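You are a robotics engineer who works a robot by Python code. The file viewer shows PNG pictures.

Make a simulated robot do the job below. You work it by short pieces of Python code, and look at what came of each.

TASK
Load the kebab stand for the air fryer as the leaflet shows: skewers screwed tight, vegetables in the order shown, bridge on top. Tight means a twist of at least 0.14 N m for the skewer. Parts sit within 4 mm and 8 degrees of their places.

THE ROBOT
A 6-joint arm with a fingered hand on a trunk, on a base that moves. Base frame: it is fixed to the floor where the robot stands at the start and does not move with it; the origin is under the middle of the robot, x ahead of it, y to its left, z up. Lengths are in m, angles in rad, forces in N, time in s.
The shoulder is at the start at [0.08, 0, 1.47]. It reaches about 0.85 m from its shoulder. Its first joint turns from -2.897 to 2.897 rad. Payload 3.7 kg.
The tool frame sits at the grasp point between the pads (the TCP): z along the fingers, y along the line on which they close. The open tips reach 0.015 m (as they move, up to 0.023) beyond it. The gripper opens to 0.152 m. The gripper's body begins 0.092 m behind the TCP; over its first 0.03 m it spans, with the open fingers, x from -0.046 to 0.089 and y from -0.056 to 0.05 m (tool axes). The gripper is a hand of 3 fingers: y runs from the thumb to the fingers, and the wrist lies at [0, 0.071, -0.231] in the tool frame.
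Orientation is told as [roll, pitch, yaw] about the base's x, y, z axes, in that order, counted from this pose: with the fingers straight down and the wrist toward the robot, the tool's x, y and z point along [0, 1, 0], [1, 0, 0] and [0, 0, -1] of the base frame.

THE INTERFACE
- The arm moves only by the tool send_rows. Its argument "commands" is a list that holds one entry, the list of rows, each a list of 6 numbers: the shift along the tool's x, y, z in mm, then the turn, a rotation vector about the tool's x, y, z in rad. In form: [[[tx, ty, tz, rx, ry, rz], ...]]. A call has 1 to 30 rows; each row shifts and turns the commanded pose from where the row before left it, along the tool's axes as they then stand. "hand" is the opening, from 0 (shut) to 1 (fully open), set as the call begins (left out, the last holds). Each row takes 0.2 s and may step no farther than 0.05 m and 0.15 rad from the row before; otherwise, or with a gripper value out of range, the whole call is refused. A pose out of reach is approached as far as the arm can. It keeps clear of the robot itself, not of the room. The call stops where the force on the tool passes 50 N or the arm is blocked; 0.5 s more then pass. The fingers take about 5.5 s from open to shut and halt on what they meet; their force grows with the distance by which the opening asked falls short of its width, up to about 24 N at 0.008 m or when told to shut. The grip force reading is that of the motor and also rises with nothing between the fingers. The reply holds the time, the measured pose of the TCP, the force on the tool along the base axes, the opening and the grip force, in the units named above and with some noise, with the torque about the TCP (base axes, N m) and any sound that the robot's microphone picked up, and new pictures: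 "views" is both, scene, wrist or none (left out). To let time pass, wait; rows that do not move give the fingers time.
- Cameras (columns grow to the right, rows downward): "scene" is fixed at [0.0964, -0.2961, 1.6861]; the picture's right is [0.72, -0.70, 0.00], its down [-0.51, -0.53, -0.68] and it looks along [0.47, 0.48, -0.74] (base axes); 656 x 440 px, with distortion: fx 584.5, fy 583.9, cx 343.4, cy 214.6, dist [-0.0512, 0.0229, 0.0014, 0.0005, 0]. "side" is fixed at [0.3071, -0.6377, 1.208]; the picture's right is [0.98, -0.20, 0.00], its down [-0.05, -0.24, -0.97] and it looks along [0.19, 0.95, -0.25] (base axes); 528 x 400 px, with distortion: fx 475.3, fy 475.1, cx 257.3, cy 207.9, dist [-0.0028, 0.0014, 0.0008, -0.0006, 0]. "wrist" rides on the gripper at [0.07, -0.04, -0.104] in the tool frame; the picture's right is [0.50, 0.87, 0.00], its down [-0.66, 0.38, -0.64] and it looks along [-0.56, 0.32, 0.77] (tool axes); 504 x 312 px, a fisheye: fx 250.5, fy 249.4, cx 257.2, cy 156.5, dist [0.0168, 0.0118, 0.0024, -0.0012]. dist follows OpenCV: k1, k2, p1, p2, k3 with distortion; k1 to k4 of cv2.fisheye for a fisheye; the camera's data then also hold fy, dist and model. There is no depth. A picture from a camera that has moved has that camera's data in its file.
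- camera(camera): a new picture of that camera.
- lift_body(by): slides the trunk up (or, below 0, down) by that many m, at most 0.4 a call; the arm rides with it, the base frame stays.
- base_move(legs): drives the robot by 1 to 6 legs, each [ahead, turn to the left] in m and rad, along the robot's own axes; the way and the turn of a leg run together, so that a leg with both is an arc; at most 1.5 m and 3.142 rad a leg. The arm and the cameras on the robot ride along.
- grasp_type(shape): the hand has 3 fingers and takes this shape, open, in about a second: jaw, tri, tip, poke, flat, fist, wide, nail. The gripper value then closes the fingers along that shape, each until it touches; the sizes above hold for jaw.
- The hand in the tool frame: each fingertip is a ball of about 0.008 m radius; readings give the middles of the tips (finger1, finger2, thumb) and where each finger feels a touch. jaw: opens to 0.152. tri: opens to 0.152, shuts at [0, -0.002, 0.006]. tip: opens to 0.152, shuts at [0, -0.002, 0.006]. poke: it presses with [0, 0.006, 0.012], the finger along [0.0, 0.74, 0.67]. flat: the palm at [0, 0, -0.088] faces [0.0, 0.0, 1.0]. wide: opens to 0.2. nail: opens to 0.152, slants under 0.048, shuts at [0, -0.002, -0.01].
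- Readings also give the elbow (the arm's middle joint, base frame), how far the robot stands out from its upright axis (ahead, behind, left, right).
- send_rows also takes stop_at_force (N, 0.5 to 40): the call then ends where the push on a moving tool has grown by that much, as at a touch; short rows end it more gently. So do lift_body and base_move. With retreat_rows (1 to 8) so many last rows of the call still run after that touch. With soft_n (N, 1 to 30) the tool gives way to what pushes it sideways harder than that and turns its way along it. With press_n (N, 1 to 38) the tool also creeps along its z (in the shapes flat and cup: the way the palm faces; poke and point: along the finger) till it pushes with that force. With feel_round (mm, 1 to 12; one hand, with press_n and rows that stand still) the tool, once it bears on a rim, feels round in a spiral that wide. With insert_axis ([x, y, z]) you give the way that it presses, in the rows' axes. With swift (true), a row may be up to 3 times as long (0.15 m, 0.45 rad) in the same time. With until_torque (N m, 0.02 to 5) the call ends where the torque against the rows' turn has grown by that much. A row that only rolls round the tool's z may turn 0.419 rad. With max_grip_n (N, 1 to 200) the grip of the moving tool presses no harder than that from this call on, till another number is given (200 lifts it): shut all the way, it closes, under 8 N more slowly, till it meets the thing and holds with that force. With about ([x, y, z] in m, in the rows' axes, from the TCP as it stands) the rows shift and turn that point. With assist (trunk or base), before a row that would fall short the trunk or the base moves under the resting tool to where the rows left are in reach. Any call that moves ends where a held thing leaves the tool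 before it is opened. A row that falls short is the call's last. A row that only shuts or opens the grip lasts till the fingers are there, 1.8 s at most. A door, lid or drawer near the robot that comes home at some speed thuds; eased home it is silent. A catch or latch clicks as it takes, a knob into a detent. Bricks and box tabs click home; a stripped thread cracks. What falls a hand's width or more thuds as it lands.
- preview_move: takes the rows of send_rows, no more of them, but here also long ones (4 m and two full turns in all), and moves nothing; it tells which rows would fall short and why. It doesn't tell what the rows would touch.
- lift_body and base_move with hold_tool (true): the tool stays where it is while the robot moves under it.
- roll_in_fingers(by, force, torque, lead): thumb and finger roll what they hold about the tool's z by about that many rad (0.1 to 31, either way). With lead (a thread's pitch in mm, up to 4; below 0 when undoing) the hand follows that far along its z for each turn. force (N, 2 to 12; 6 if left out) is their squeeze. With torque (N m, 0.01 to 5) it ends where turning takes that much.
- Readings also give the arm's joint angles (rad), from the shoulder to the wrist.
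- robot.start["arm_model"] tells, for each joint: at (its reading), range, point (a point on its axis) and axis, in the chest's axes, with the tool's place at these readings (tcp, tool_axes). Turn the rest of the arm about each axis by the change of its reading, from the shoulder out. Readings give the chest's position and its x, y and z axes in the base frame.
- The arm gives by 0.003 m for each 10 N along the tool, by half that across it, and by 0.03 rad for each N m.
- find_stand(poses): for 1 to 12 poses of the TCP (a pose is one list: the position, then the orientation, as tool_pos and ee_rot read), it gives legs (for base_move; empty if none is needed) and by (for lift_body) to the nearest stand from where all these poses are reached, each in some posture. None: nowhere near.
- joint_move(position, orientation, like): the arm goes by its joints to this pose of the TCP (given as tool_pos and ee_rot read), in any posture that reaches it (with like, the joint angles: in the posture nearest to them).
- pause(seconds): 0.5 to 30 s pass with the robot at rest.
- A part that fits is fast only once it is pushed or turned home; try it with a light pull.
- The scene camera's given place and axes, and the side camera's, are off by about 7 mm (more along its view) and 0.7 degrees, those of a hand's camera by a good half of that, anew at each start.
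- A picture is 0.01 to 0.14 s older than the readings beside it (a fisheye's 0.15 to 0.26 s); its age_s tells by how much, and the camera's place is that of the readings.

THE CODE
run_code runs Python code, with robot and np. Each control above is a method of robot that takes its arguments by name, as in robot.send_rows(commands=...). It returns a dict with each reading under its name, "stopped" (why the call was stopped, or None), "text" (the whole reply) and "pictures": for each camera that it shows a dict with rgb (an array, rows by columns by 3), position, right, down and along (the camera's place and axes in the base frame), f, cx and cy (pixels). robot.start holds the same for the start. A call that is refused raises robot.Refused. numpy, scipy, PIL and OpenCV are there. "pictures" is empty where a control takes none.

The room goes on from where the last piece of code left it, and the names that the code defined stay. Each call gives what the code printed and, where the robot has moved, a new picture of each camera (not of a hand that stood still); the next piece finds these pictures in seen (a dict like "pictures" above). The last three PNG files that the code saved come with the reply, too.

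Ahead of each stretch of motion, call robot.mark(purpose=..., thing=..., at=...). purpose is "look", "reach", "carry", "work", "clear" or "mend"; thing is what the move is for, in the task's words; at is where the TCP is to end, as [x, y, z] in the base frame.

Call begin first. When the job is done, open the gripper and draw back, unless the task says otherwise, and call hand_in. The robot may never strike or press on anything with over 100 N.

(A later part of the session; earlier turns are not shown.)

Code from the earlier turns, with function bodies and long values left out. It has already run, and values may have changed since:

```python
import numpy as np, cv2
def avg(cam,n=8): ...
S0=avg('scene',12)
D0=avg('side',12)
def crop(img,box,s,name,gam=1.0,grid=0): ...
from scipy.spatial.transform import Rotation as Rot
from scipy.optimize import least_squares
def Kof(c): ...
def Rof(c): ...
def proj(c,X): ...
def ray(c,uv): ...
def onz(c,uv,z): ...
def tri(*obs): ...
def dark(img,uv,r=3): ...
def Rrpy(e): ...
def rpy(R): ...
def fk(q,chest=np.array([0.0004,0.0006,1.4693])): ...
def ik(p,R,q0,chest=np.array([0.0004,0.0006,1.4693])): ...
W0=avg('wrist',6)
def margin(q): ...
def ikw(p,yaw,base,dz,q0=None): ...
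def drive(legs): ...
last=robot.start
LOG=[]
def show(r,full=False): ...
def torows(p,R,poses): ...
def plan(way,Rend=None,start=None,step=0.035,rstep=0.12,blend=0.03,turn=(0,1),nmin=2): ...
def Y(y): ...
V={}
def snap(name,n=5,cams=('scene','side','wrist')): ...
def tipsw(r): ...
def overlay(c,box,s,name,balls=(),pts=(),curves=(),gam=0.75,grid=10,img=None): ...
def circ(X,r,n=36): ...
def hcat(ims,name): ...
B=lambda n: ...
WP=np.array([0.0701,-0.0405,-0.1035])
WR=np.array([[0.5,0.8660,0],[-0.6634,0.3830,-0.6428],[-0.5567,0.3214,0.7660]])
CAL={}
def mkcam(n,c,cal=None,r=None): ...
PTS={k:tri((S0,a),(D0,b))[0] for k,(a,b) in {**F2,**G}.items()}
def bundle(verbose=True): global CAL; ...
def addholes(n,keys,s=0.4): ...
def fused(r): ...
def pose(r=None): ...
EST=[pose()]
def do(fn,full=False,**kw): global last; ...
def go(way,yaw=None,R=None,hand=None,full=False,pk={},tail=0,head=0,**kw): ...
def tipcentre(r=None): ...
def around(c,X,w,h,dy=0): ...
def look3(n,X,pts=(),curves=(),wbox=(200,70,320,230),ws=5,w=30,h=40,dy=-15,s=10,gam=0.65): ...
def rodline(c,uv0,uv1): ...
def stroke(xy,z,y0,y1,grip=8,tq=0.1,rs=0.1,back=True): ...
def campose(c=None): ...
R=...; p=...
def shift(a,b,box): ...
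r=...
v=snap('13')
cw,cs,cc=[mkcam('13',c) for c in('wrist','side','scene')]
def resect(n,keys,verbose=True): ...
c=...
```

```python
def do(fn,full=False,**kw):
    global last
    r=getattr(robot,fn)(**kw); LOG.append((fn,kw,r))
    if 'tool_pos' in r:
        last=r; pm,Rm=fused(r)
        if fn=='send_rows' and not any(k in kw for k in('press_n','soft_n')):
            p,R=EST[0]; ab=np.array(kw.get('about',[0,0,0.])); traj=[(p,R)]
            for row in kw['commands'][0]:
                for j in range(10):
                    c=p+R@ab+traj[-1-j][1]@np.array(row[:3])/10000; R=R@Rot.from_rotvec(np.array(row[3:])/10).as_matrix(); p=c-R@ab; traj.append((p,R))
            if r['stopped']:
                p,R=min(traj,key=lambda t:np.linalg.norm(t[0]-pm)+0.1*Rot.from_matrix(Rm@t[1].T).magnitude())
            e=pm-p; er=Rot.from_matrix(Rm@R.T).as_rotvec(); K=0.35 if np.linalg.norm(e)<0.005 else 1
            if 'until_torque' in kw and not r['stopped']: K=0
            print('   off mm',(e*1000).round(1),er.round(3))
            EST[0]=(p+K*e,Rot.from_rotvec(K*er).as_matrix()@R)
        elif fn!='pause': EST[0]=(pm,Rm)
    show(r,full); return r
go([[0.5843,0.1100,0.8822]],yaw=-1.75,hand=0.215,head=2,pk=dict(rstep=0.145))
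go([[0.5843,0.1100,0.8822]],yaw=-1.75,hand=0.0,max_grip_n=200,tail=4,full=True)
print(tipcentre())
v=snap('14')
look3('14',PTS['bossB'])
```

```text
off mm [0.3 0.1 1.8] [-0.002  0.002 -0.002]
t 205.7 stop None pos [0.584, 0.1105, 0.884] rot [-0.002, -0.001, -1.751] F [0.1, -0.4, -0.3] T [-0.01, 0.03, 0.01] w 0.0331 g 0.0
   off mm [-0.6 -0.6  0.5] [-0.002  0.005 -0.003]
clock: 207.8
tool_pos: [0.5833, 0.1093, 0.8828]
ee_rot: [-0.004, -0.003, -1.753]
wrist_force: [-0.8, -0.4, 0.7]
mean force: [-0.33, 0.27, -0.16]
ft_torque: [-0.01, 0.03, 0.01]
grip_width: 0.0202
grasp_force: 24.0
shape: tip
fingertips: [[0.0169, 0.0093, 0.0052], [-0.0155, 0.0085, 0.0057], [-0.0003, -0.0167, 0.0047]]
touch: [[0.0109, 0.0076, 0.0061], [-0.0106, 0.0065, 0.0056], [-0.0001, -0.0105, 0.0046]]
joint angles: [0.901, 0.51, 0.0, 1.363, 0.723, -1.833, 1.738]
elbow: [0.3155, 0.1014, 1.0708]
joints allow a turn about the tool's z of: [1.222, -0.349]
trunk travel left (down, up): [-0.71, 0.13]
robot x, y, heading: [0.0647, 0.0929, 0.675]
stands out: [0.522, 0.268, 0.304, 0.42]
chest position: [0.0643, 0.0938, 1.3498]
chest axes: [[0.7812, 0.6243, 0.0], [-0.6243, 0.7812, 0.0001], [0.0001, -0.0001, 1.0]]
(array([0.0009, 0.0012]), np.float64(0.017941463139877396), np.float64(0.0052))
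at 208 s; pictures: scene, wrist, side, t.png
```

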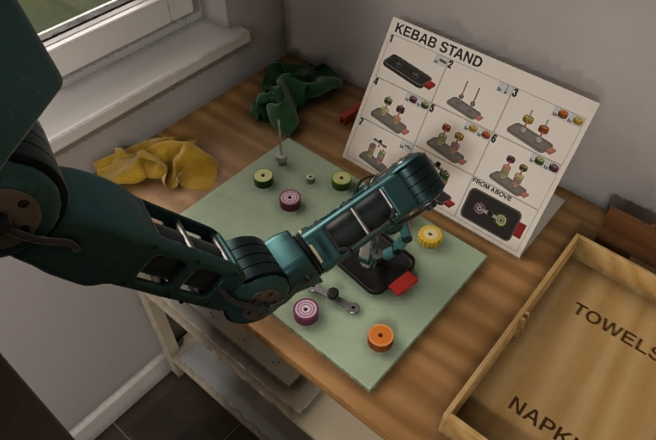

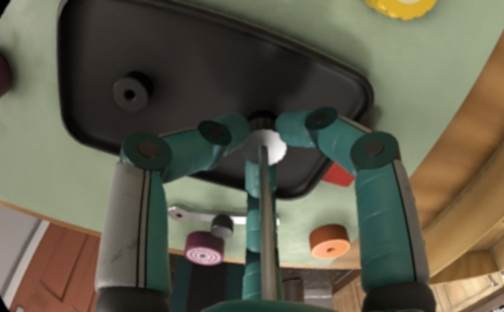

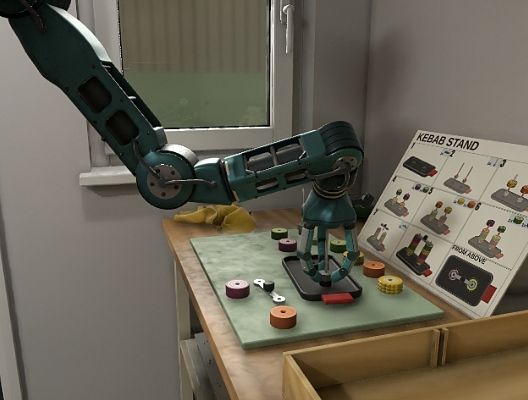

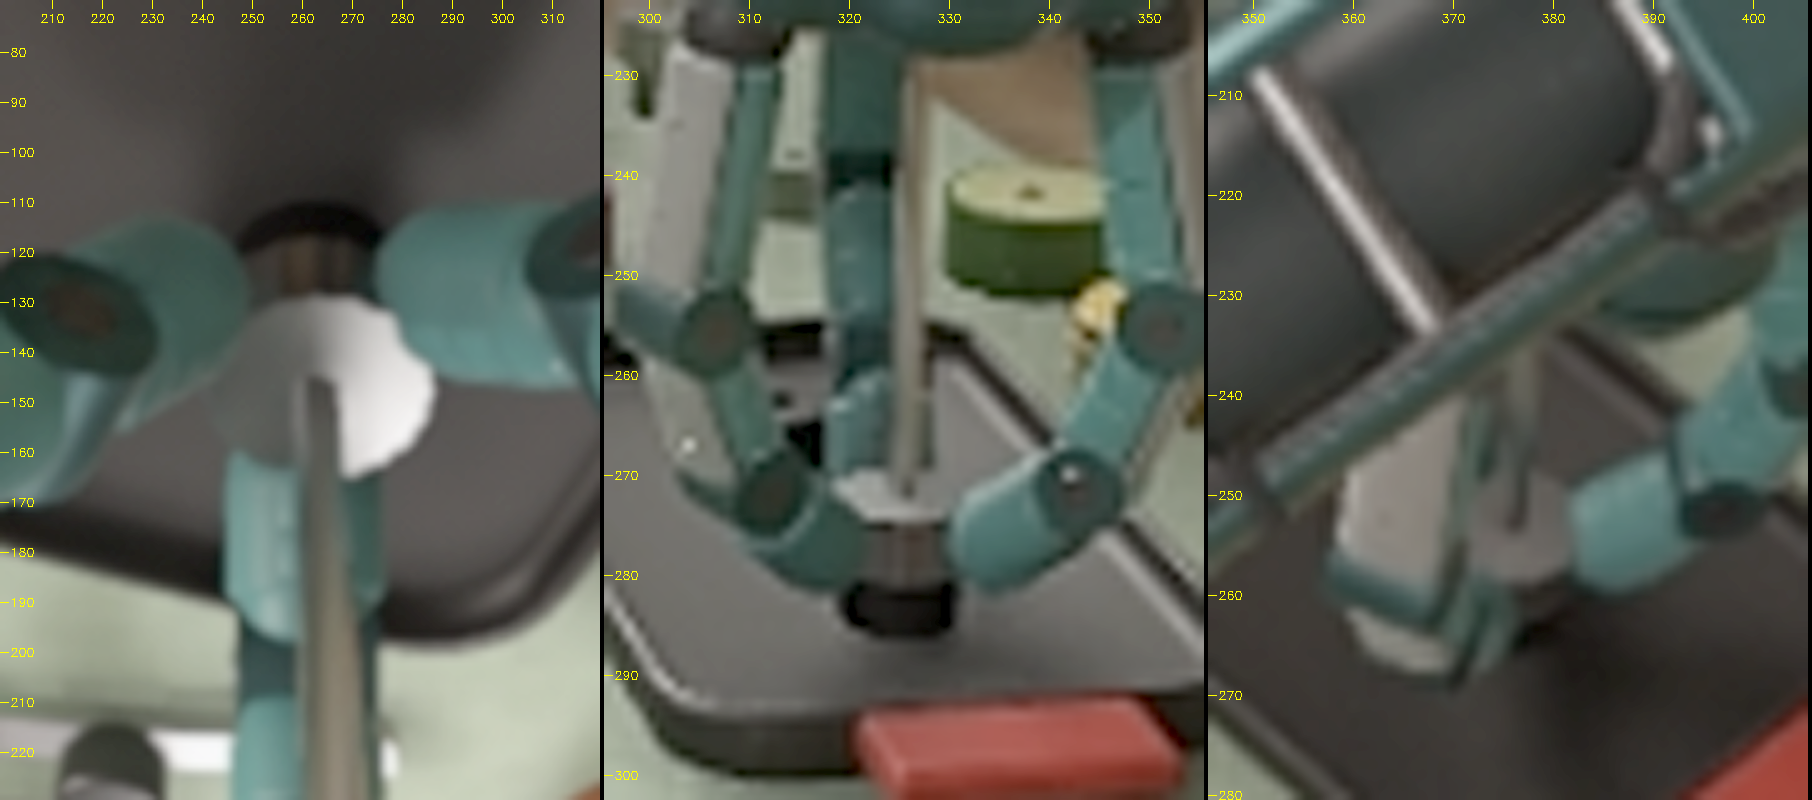

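```python
do('send_rows',commands=[[[0,0,0.006,0,0,0.04]]*28],until_torque=0.17,about=[0.0003,0.0005,0],full=True)
v=snap('15')
print('tab',shift(V['14']['scene']['rgb'],v['scene']['rgb'],(385,275,425,299)),shift(V['14']['side']['rgb'],v['side']['rgb'],(300,290,365,308)))
look3('15',PTS['bossB'])
```

```text
off mm [-0.1  0.2  0.2] [-0.006 -0.002  0.   ]
clock: 213.9
tool_pos: [0.5841, 0.11, 0.8827]
ee_rot: [0.007, 0.0, -2.871]
wrist_force: [-0.7, 0.3, 0.3]
ft_torque: [0.01, 0.06, 0.04]
grip_width: 0.0202
grasp_force: 24.4
shape: tip
fingertips: [[0.0169, 0.0093, 0.0052], [-0.0155, 0.0085, 0.0057], [-0.0003, -0.0167, 0.0047]]
touch: [[0.0107, 0.0074, 0.0059], [-0.0119, 0.0063, 0.0058], [0.0019, -0.0104, 0.0046]]
joint angles: [0.805, 0.321, 0.0, 1.674, 0.255, -1.346, 2.765]
elbow: [0.2661, 0.1246, 1.0396]
joints allow a turn about the tool's z of: [0.175, -1.396]
trunk travel left (down, up): [-0.71, 0.13]
robot x, y, heading: [0.0647, 0.0929, 0.675]
stands out: [0.48, 0.268, 0.304, 0.421]
chest position: [0.0642, 0.0939, 1.3498]
chest axes: [[0.7812, 0.6243, 0.0], [-0.6243, 0.7812, 0.0], [-0.0001, 0.0, 1.0]]
tab (array([-0.17,  0.04], dtype=float32), 0.983) (array([-0.06, -0.02], dtype=float32), 0.983)
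at 214 s; pictures: scene, wrist, side, t.png
```

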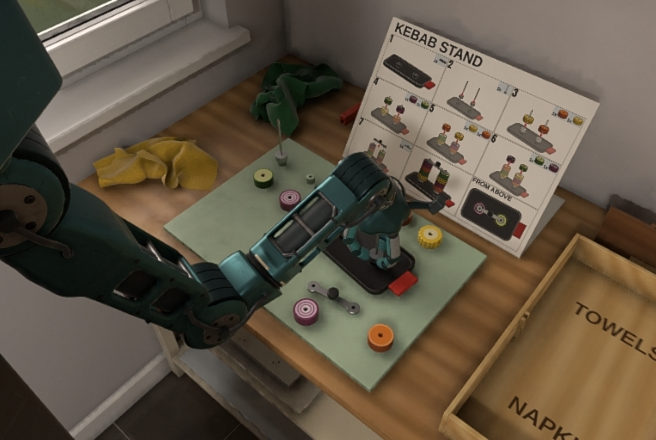

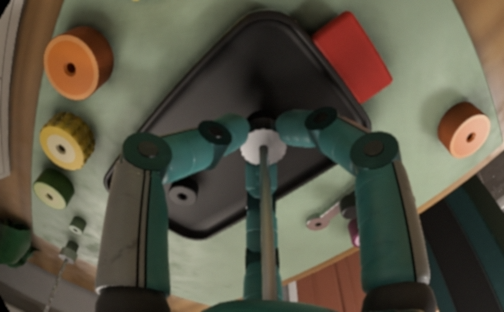

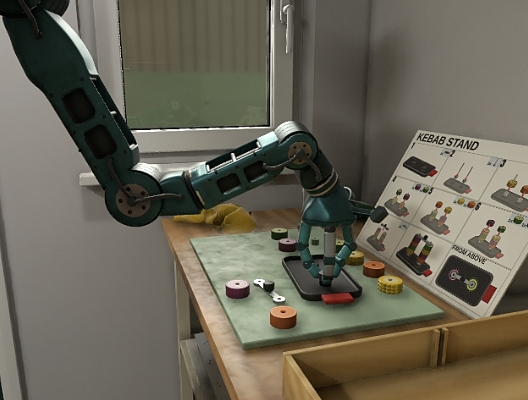

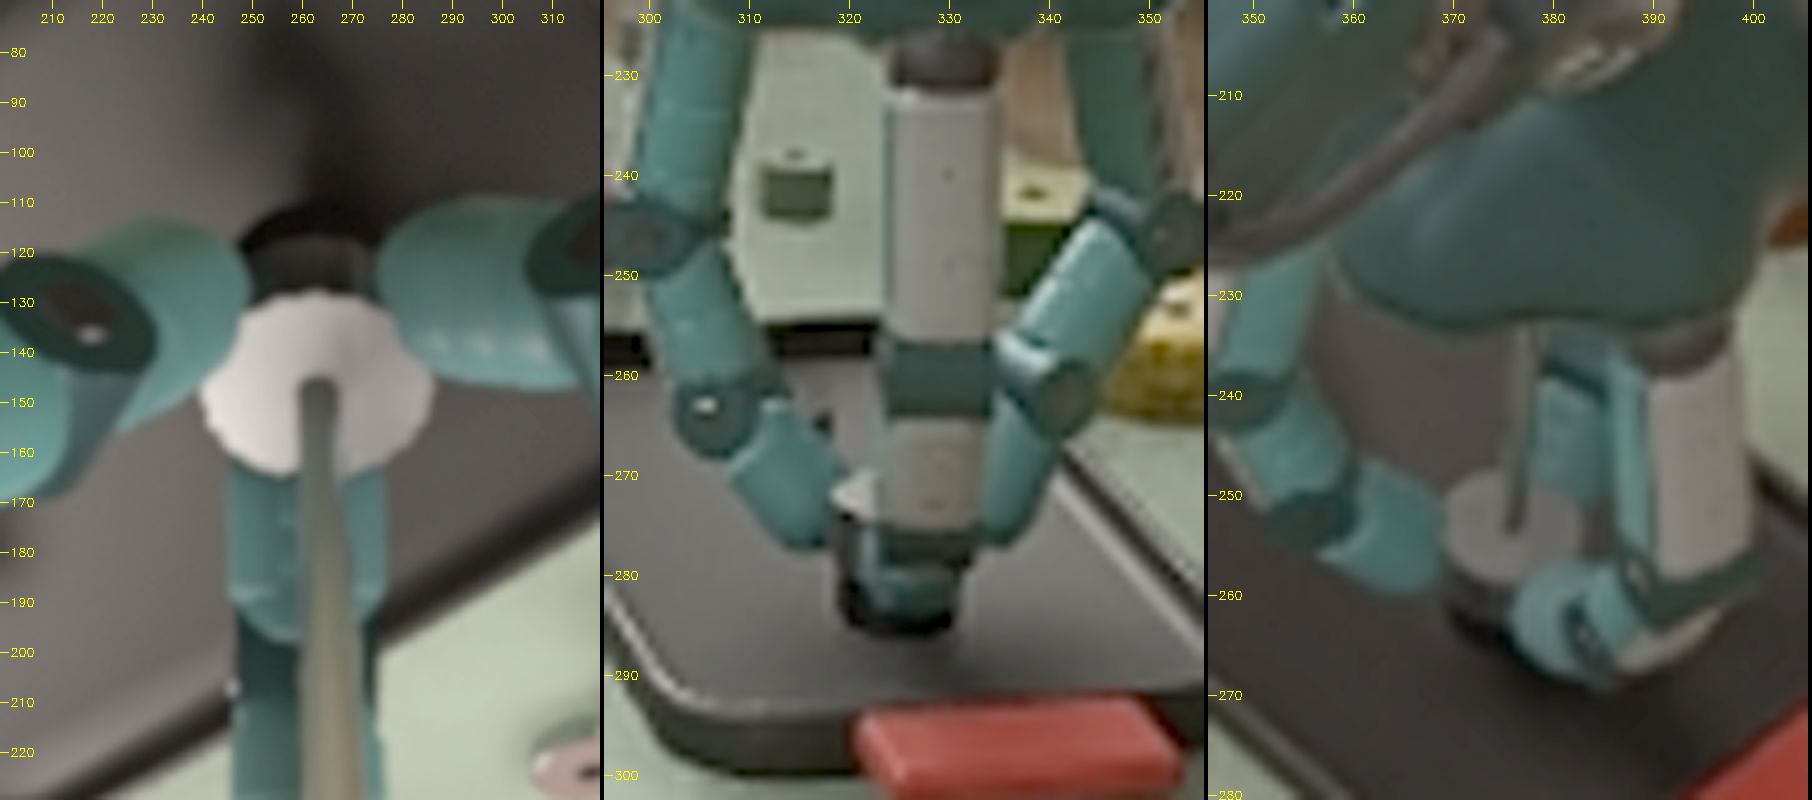

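```python
def stroke(P_,y0,y1,tq=0.17,rs=0.05,back=True):
    if back:
        go([P_],yaw=y0,hand=0.215,head=2,pk=dict(rstep=0.145))
        if last['stopped']: return last
        go([P_],yaw=y0,hand=0.0,max_grip_n=200,tail=2); print('   centre',tipcentre()[0])
    a=rpy(EST[0][1])[2]-y1; n=min(int(np.ceil(a/rs)),29)
    return do('send_rows',commands=[[[0,0,a/n/(2*np.pi),0,0,a/n]]*n+[[0.]*6]],until_torque=tq,about=[0.0003,0.0005,0])
for i in range(3):
    r=stroke([0.5843,0.1100,0.8820],-1.5,-2.88)
    if r['stopped'] or abs(r['ft_torque'][2])>0.09: break
print(r['text'])
v=snap('16')
print('tab',shift(V['14']['scene']['rgb'],v['scene']['rgb'],(385,275,425,299)),shift(V['14']['side']['rgb'],v['side']['rgb'],(300,290,365,308)))
look3('16',PTS['bossB'])
```

```text
off mm [1.1 0.7 0.2] [ 0.001 -0.006  0.001]
t 217.9 stop None pos [0.5855, 0.1108, 0.8823] rot [0.007, 0.0, -1.5] F [0.6, -0.3, -0.8] T [0.01, -0.05, -0.02] w 0.0319 g 0.0
   off mm [ 0.7  0.6 -0.2] [-0.007  0.002 -0.002]
t 219.9 stop None pos [0.585, 0.1109, 0.8819] rot [-0.002, -0.008, -1.502] F [-1.3, 1.1, -2.7] T [-0.01, -0.01, 0.0] w 0.0187 g 18.6
   centre [-0.0002  0.0019]
   off mm [ 0.8 -0.3 -0.9] [0.002 0.004 0.001]
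t 226.6 stop stopped in row 28: the torque grew by the amount asked; the commanded pose is now the measured one pos [0.586, 0.1101, 0.8806] rot [-0.001, -0.004, -2.796] F [-1.6, 1.3, 0.3] T [-0.02, 0.03, 0.05] w 0.0188 g 24.1
clock: 226.6
tool_pos: [0.586, 0.1101, 0.8806]
ee_rot: [-0.001, -0.004, -2.796]
wrist_force: [-1.6, 1.3, 0.3]
ft_torque: [-0.02, 0.03, 0.05]
grip_width: 0.0188
grasp_force: 24.1
shape: tip
fingertips: [[0.016, 0.0084, 0.0061], [-0.0161, 0.0091, 0.0063], [0.0005, -0.0156, 0.0049]]
touch: [[0.0117, 0.0075, 0.0058], [-0.0107, 0.007, 0.006], [0.0009, -0.0108, 0.0061]]
joint angles: [0.82, 0.332, 0.0, 1.653, 0.314, -1.363, 2.684]
elbow: [0.2691, 0.1224, 1.0396]
joints allow a turn about the tool's z of: [0.175, -1.396]
trunk travel left (down, up): [-0.71, 0.13]
robot x, y, heading: [0.0647, 0.0929, 0.675]
stands out: [0.48, 0.268, 0.304, 0.421]
chest position: [0.0641, 0.0942, 1.3499]
chest axes: [[0.7812, 0.6243, -0.0001], [-0.6243, 0.7812, -0.0003], [-0.0001, 0.0003, 1.0]]
stopped in row 28: the torque grew by the amount asked; the commanded pose is now the measured one
tab (array([-0.5 ,  0.11], dtype=float32), 0.977) (array([-0.32, -0.07], dtype=float32), 0.969)
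at 227 s; pictures: scene, wrist, side, t.png
```

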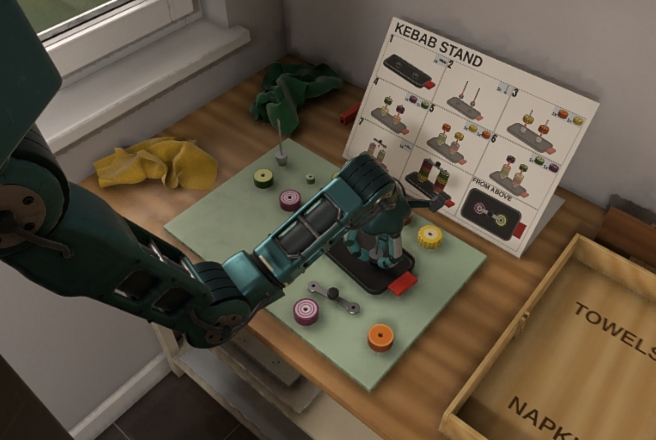

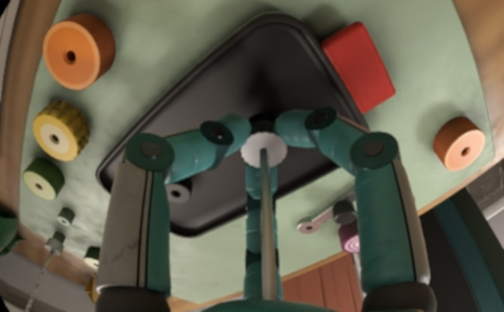

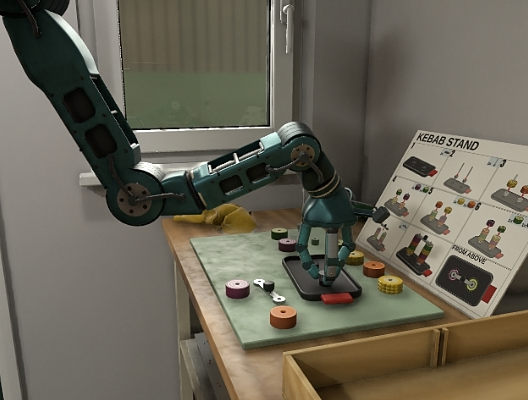

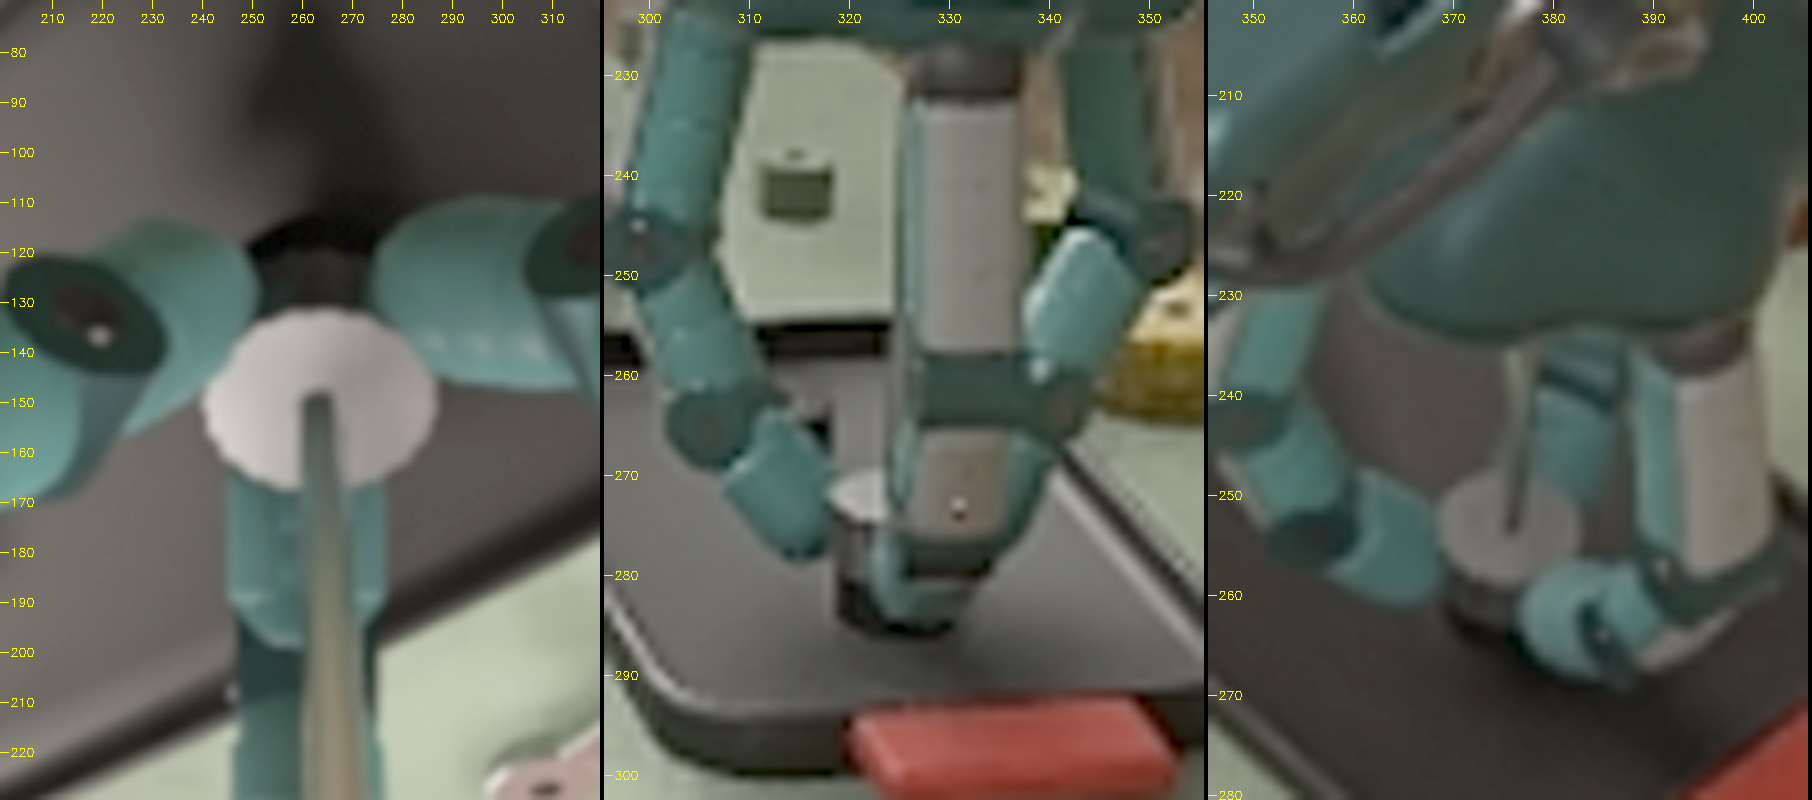

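```python
def snug(target=0.175,maxn=10,d=0.012):
    T=[]
    for i in range(maxn):
        r=do('send_rows',commands=[[[0,0,0,0,0,d/2]]*2+[[0.]*6]])
        T.append(r['ft_torque'][2])
        if 'sound' in r['text'] or 'crack' in r['text']: print(r['text']); break
        if T[-1]>=target-0.02:
            t=[T[-1]]+[do('pause',seconds=0.5)['ft_torque'][2] for j in range(2)]; print('held',t,np.mean(t))
            if np.mean(t)>=target: break
    return T
print(snug())
v=snap('17')
print('tab',shift(V['16']['scene']['rgb'],v['scene']['rgb'],(385,275,425,299)),shift(V['16']['side']['rgb'],v['side']['rgb'],(300,290,365,308)))
i1=crop(V['16']['wrist']['rgb'],(215,100,310,185),8,'t.png',0.8,10); i2=crop(V['17']['wrist']['rgb'],(215,100,310,185),8,'t.png',0.8,10); hcat([i1,i2],'t.png')
```

```text
off mm [ 0.4  0.1 -0.8] [ 0.003  0.002 -0.001]
t 227.7 stop None pos [0.5858, 0.11, 0.8805] rot [-0.003, -0.003, -2.811] F [1.1, 2.1, -0.1] T [0.0, 0.03, 0.1] w 0.019 g 23.9
   off mm [-0.1 -0.2 -0.7] [0.002 0.003 0.001]
t 228.8 stop None pos [0.5858, 0.1099, 0.8805] rot [-0.003, -0.004, -2.82] F [1.6, 1.4, 0.0] T [-0.01, -0.01, 0.18] w 0.0189 g 24.4
t 229.3 stop None pos [0.5858, 0.1099, 0.8805] rot [-0.003, -0.004, -2.82] F [1.5, 2.3, -0.7] T [0.02, 0.01, 0.17] w 0.0189 g 24.2
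t 229.8 stop None pos [0.5858, 0.1099, 0.8805] rot [-0.003, -0.004, -2.82] F [1.4, 1.5, -0.2] T [-0.01, -0.02, 0.15] w 0.019 g 24.3
held [0.18, 0.17, 0.15] 0.16666666666666666
   off mm [ 0.2 -0.3 -0.4] [ 0.001  0.002 -0.003]
t 230.9 stop None pos [0.5859, 0.1099, 0.8805] rot [-0.002, -0.005, -2.834] F [-0.2, 0.4, -0.3] T [-0.04, 0.01, 0.23] w 0.019 g 24.4
t 231.4 stop None pos [0.5859, 0.11, 0.8805] rot [-0.002, -0.005, -2.834] F [0.0, 0.3, 0.0] T [0.0, 0.04, 0.19] w 0.019 g 24.3
t 232.0 stop None pos [0.5859, 0.11, 0.8805] rot [-0.002, -0.005, -2.834] F [-0.8, 0.0, 0.0] T [0.0, 0.0, 0.2] w 0.019 g 24.2
held [0.23, 0.19, 0.2] 0.2066666666666667
[0.1, 0.18, 0.23]
tab (array([-0.07,  0.05], dtype=float32), 0.998) (array([-0.02, -0.01], dtype=float32), 0.999)
at 232 s; pictures: scene, wrist, side, t.png
```

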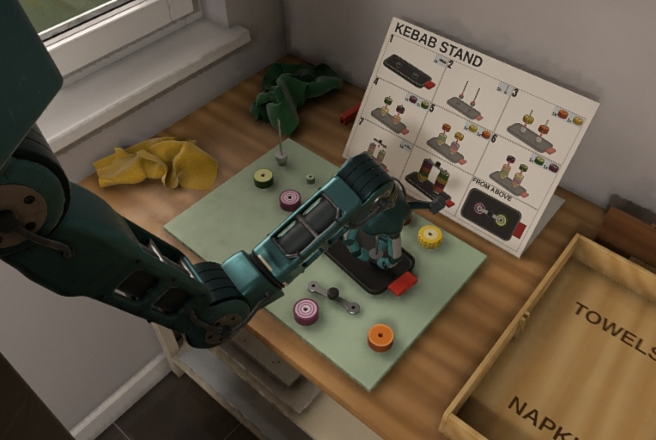

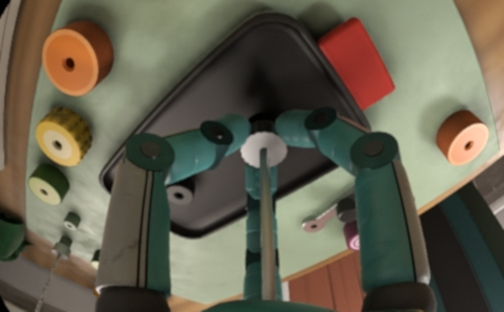

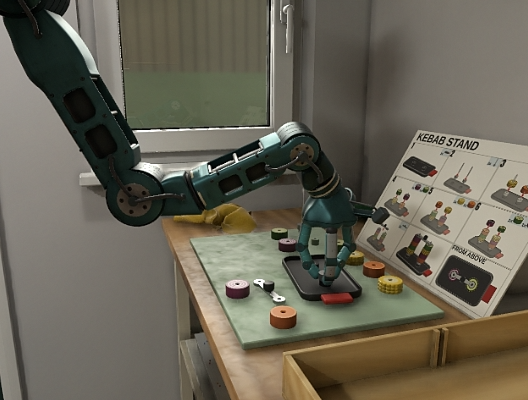

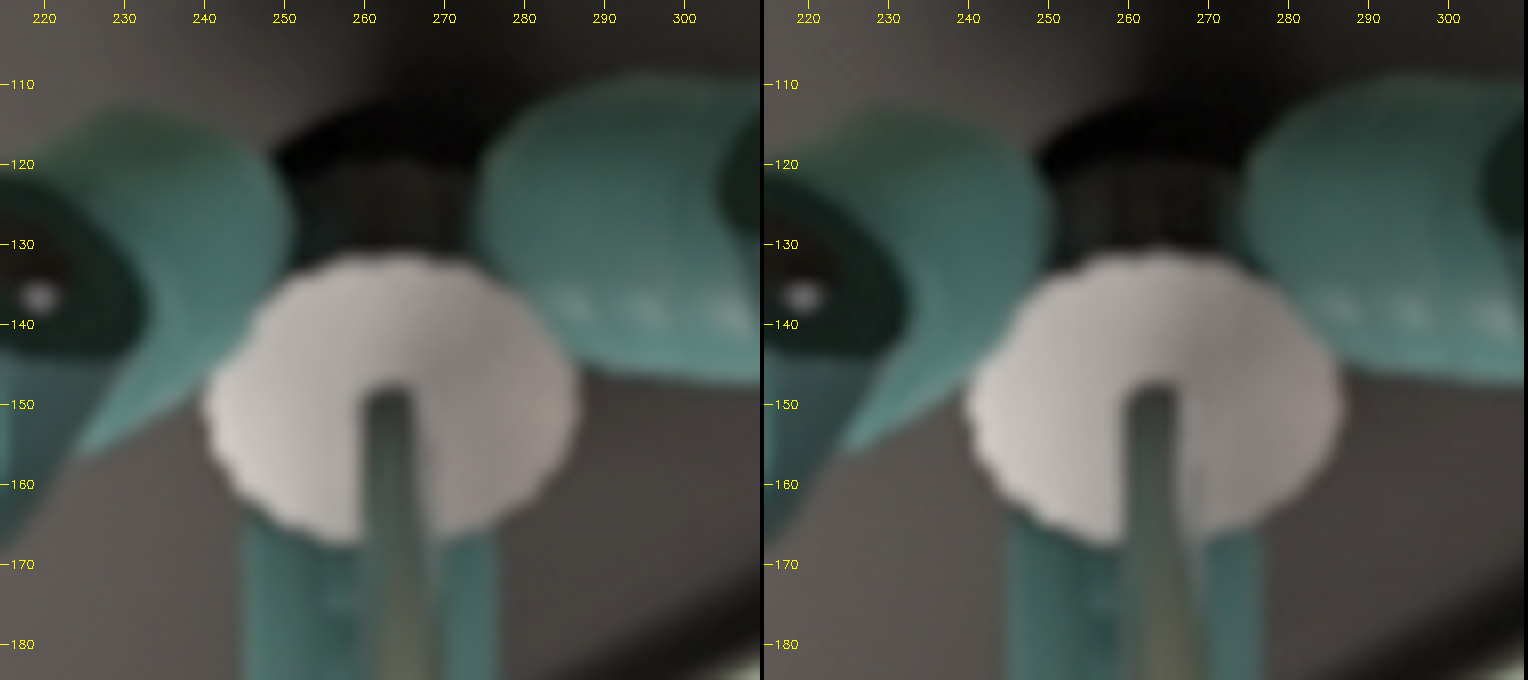

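```python
p=EST[0][0].copy()
robot.mark(purpose='clear',thing='first skewer',at=[0.585,0.110,0.96])
do('send_rows',commands=[[[0.]*6]],hand=0.25)
robot.mark(purpose='reach',thing='second skewer',at=[0.6355,0.4225,0.8785])
way=[[p[0]-0.001,p[1],1.02],[0.6352,0.4225,1.02],[0.6352,0.4225,0.893]]
pk=dict(step=0.035,blend=0.03,turn=(0.15,0.8))
print(robot.preview_move(commands=[plan(way,Y(-2.1),start=EST[0],**pk)])['text'])
go(way,yaw=-2.1,pk=pk,tail=1)
v=snap('18')
c=resect('18',['zuc1','oni1','zuc2','corn1'])
look3('18',PTS['col1'],curves=[circ(PTS['col1'],0.012)])
```

```text
off mm [-0.8  0.1 -0.2] [ 0.002  0.002 -0.007]
t 233.8 stop None pos [0.5848, 0.111, 0.8801] rot [-0.004, -0.006, -2.839] F [-0.4, -0.6, -0.1] T [0.0, 0.03, 0.04] w 0.0392 g 0.0
every row is in reach
fingertips at the last pose, as now bent (base frame): [[0.649, 0.398, 0.886], [0.608, 0.422, 0.886], [0.65, 0.446, 0.886]]
   off mm [ 0.6 -1.1 -0.6] [-0.005  0.    -0.002]
t 238.0 stop None pos [0.6355, 0.4218, 0.8924] rot [0.003, -0.004, -2.101] F [-0.3, 0.8, -0.2] T [0.0, 0.0, -0.04] w 0.0395 g 0.0
Traceback (most recent call last):
  File "code34", line 11, in <module>
    c=resect('18',['zuc1','oni1','zuc2','corn1'])
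  File "code29", line 11, in resect
    obs.append((k,dark(c['rgb'],uv,rr)))
                  ~~~~^^^^^^^^^^^^^^^^
  File "code3", line 34, in dark
    t=(np.median(w[m])*0.7+w[m].min()*0.3); ww=np.clip(t-w,0,None)*m
                 ~^^^
IndexError: boolean index did not match indexed array along axis 1; size of axis is 0 but size of corresponding boolean axis is 13
at 238 s; pictures: scene, wrist, side
```

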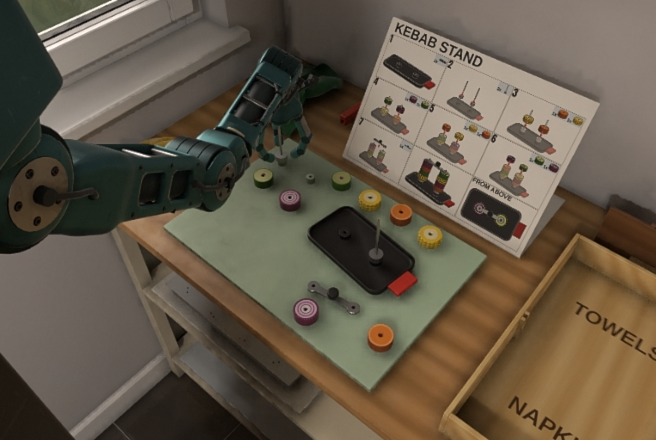

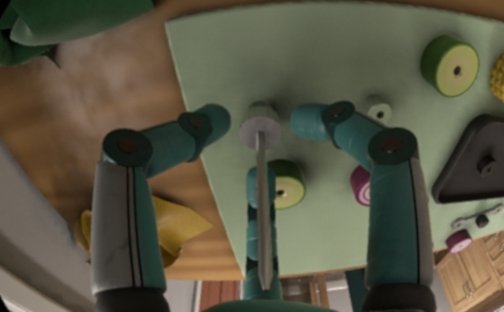

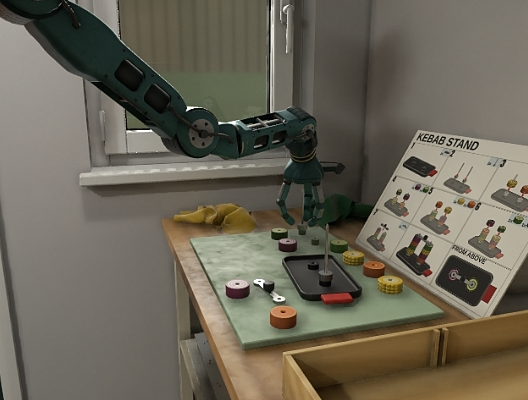

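```python
cw,cs,cc=[mkcam('18',c) for c in('wrist','side','scene')]
a=dark(cc['rgb'],(344.3,232),2); b=dark(cs['rgb'],(312.5,262.8),2); print(a,b,tri((cc,a),(cs,b)),onz(cc,a,0.8679))
def toolray(uv):
    c=dict(W0); d=CAL['wrist']; c['position']=WP+d[:3]; c['right'],c['down'],c['along']=WR@Rot.from_rotvec(d[3:]).as_matrix().T
    return c
TC=toolray(None)
print('collar in tool',onz(TC,(260.5,134),0.8924-0.8779),'held earlier',onz(TC,(263,146.4),0.0012))
i1=overlay(cw,(215,90,310,300),5,'t.png',curves=[circ(PTS['col1'],0.012)],pts=[PTS['tip1']])
i2=overlay(cs,(295,215,350,295),10,'t.png',pts=[[0.584,0.11,0.972]],curves=[circ([0.584,0.11,0.881],0.012,16)])
i3=overlay(cc,(330,210,395,275),10,'t.png',pts=[[0.584,0.11,0.972]],curves=[circ([0.584,0.11,0.881],0.012,16)],gam=0.55)
hcat([i1,i2,i3],'t.png')
```

```text
[344.4403 231.9284] [312.5606 262.5355] (array([0.5871, 0.1894, 0.8686]), [array([ 0.01, -0.01]), array([-0.01,  0.01])]) [0.5876 0.1899 0.8679]
collar in tool [-0.0005  0.0004  0.0145] held earlier [0.0011 0.0008 0.0012]
at 238 s; pictures: t.png
```

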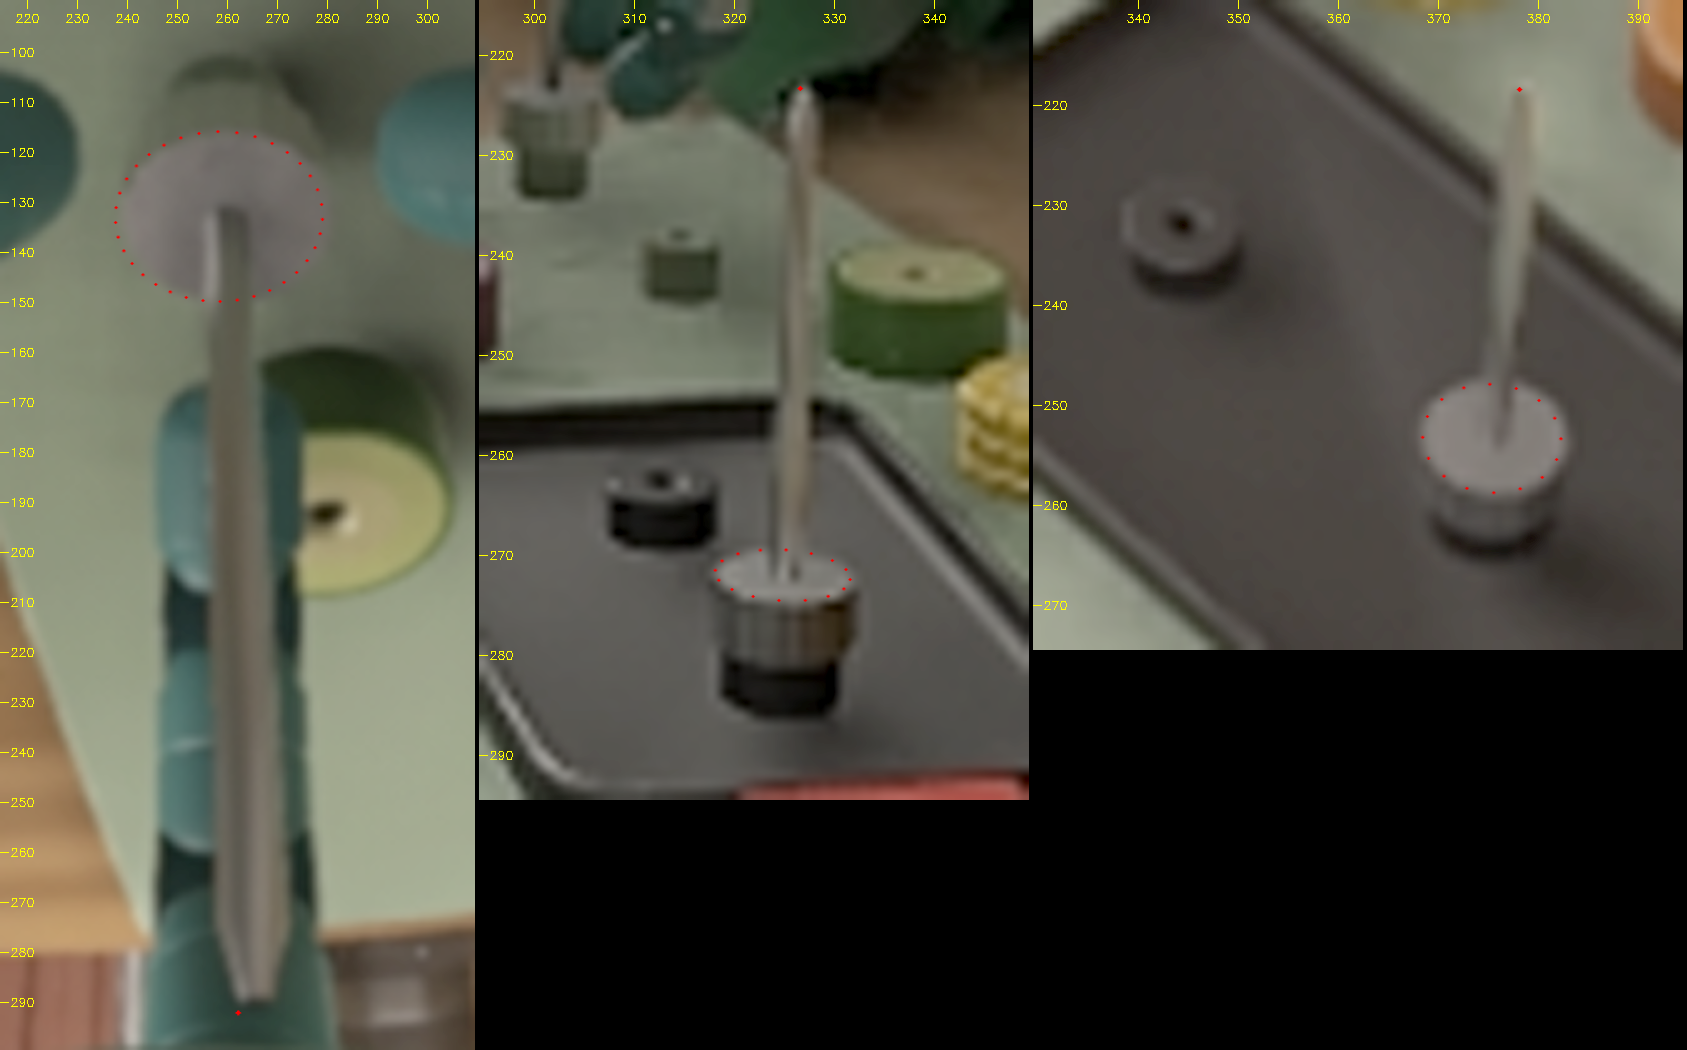

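```python
A=np.array([0.5874,0.1897]); Bp=np.array([0.5842,0.1098])
p=EST[0][0].copy()
go([[p[0]-0.0004,p[1],0.8787]],yaw=-2.1,hand=0.21,pk=dict(step=0.004),stop_at_force=3)
do('send_rows',commands=[[[0.]*6]*5],hand=0.0,max_grip_n=15); print(tipcentre(),last.get('touch'))
assert 0.017<last['grip_width']<0.026
robot.mark(purpose='carry',thing='second skewer',at=[A[0],A[1],0.8855])
p=EST[0][0].copy()
go([p+[0,0,0.012]],pk=dict(step=0.005),stop_at_force=8)
assert last['stopped'] is None
way=[[p[0],p[1],0.925],[A[0],A[1],0.918],[A[0],A[1],0.898]]; pk=dict(step=0.025,blend=0.025)
t=robot.preview_move(commands=[plan(way,Y(-1.4),start=EST[0],**pk)])['text']; print(t)
assert 'every row' in t
go(way,yaw=-1.4,pk=pk,tail=2)
v=snap('19')
look3('19',[A[0],A[1],0.868],pts=[[A[0],A[1],0.868]],dy=-10,h=30,w=22,s=13)
```

```text
off mm [ 0.9 -0.6 -0.1] [-0.004  0.    -0.002]
t 239.4 stop stopped in row 4: the force on the tool changed by as much as was asked; the commanded pose now lies on the row's line, as far along as the tool got pos [0.6362, 0.422, 0.8875] rot [0.003, -0.004, -2.101] F [-0.3, 0.8, 0.0] T [0.02, -0.05, -0.02] w 0.0314 g 0.0
   off mm [-0.1 -0.2  2.1] [-0.002 -0.001 -0.001]
t 241.5 stop None pos [0.6351, 0.4212, 0.8898] rot [0.003, -0.002, -2.101] F [-1.5, -0.9, 5.0] T [-0.04, 0.05, 0.03] w 0.0181 g 13.4
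(array([-0.0004,  0.0014]), np.float64(0.014186410241396169), np.float64(0.0045)) [[0.0103, 0.0053, 0.0135], [-0.0111, 0.0065, 0.0136], [0.0005, -0.0123, 0.0131]]
   off mm [-0.4 -0.8 -0.3] [-0.002 -0.    -0.   ]
t 242.8 stop None pos [0.6355, 0.4212, 0.9] rot [0.003, -0.004, -2.101] F [0.4, -0.4, -0.7] T [0.01, -0.01, 0.0] w 0.0175 g 14.1
every row is in reach
fingertips at the last pose, as now bent (base frame): [[0.6, 0.185, 0.892], [0.576, 0.181, 0.892], [0.585, 0.203, 0.893]]
   off mm [-0.4 -1.2  0.6] [ 0.001 -0.005  0.002]
t 245.9 stop None pos [0.5875, 0.1886, 0.8991] rot [0.005, -0.001, -1.398] F [-0.1, -2.3, 1.5] T [-0.1, 0.04, 0.01] w 0.0172 g 14.7
at 246 s; pictures: scene, wrist, side, t.png
```

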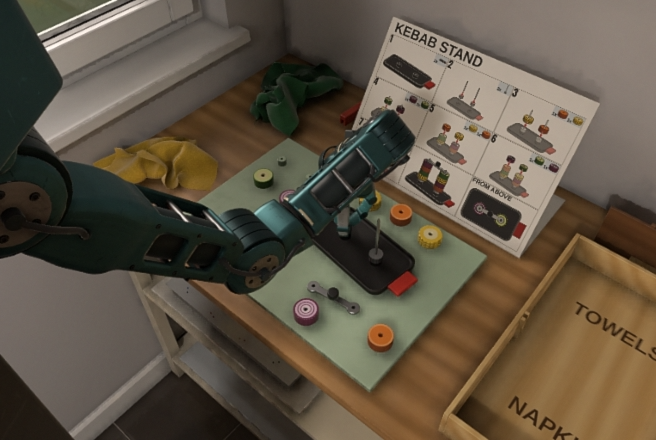

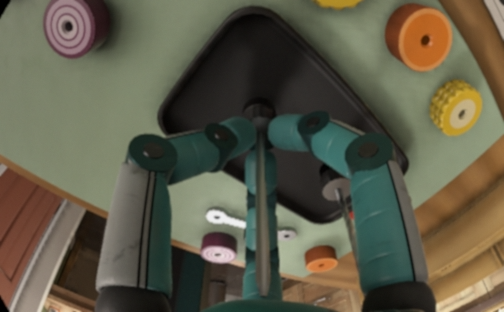

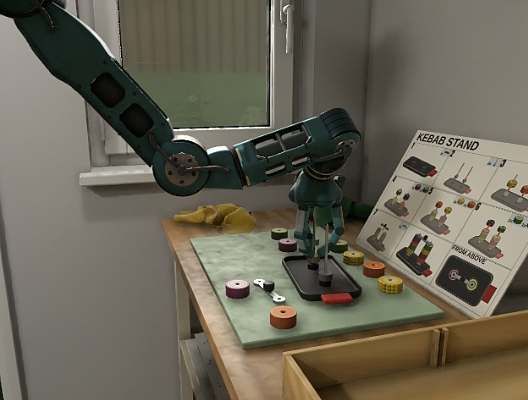

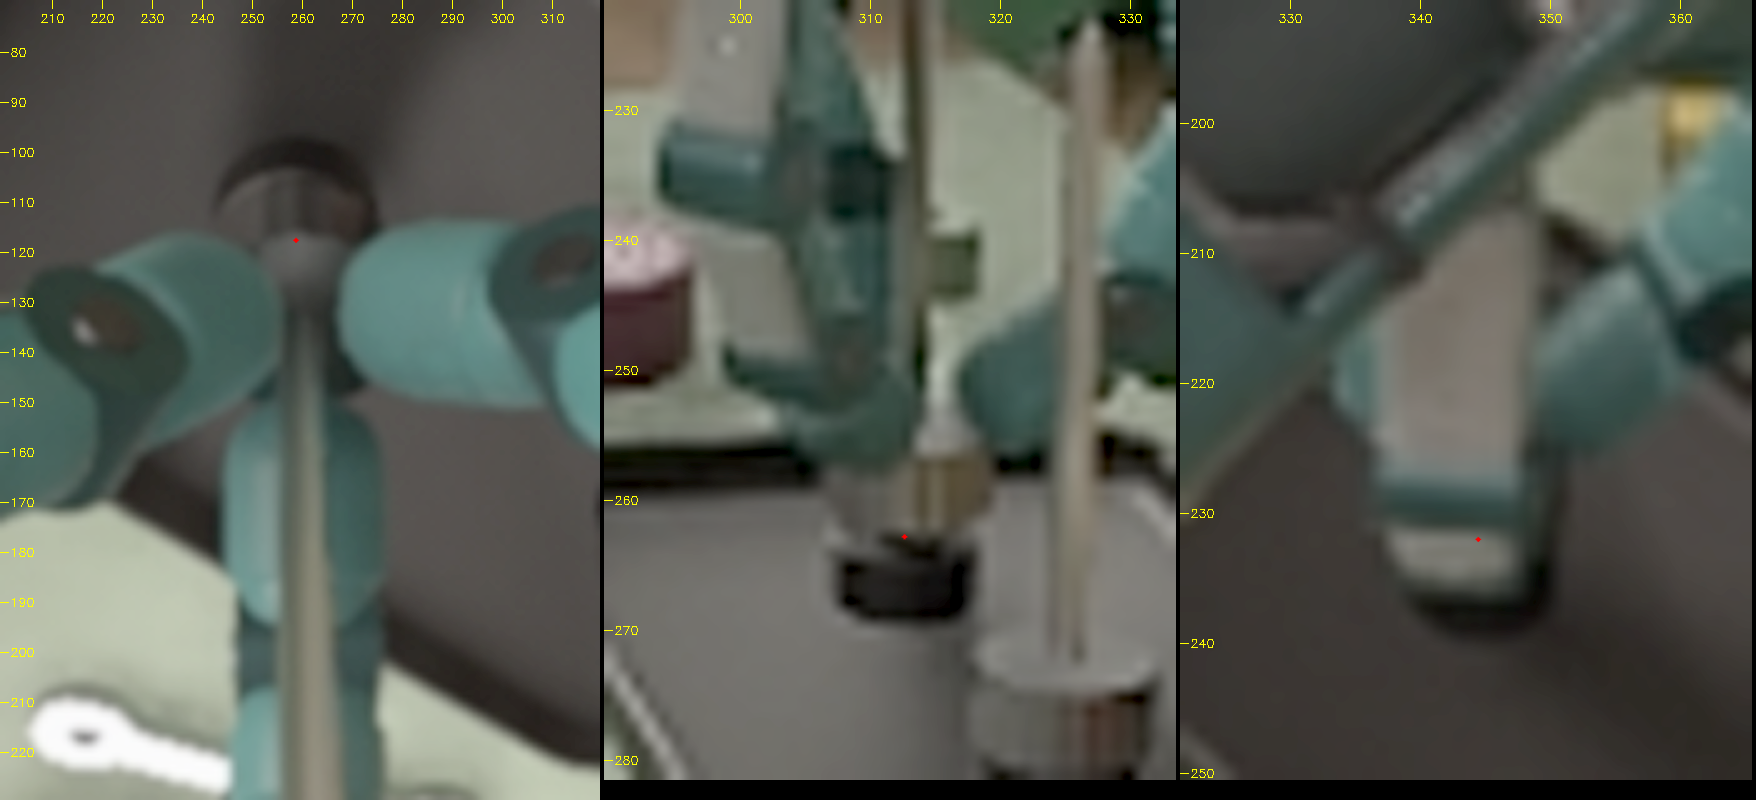

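```python
print(last['text'])
cw=resect('19',['oni1','car1','corn2','brA','oni2','car2']); cs,cc=mkcam('19','side'),mkcam('19','scene')
i1=crop(cw['rgb'],(230,90,295,312),4,'t.png',0.6,10); i2=crop(cs['rgb'],(298,200,332,275),12,'t.png',0.6,5)
i3=overlay(cs,(298,240,332,275),22,'t.png',curves=[circ([A[0],A[1],0.885],0.012,24),circ([A[0],A[1],0.872],0.012,24)],gam=0.6,grid=5)
hcat([i1,i2,i3],'t.png')
n1=rodline(cw,(259.5,135),(262.5,293)); n2=rodline(cs,(313,250),(314,222)); d=np.cross(n1,n2); print(d/d[2])
print('tab',shift(V['18']['scene']['rgb'],cc['rgb'],(385,275,425,299)),shift(V['18']['side']['rgb'],cs['rgb'],(300,290,365,308)))
```

```text
clock: 245.9
tool_pos: [0.5875, 0.1886, 0.8991]
ee_rot: [0.005, -0.001, -1.398]
wrist_force: [-0.1, -2.3, 1.5]
mean force: [0.54, -2.22, 3.3]
ft_torque: [-0.1, 0.04, 0.01]
grip_width: 0.0172
grasp_force: 14.7
shape: tip
fingertips: [[0.0127, 0.0068, 0.0048], [-0.0118, 0.0078, 0.0045], [-0.0005, -0.0117, 0.0043]]
touch: [[0.01, 0.0077, 0.0139], [-0.0099, 0.0059, 0.0141], [0.0004, -0.0127, 0.0128]]
joint angles: [0.726, 0.567, 0.0, 1.321, 0.742, -1.951, 1.609]
elbow: [0.3392, 0.132, 1.0827]
joints allow a turn about the tool's z of: [1.396, 0.0]
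trunk travel left (down, up): [-0.71, 0.13]
robot x, y, heading: [0.0647, 0.0929, 0.675]
stands out: [0.577, 0.268, 0.304, 0.376]
chest position: [0.0627, 0.0931, 1.349]
chest axes: [[0.7814, 0.6241, 0.0005], [-0.6241, 0.7814, 0.0004], [-0.0002, -0.0006, 1.0]]
resect 19 [ 0.001   0.0011  0.0003  0.0006 -0.0008 -0.0055] [-0.4 -0.6 -0.2  0.8  0.  -0.1 -0.1 -0.4  0.4  0.1  0.1  0.1]
[0.0105 0.0124 1.    ]
tab (array([ 0.09, -0.43], dtype=float32), 0.96) (array([0.1, 0. ], dtype=float32), 0.977)
at 246 s; pictures: t.png
```

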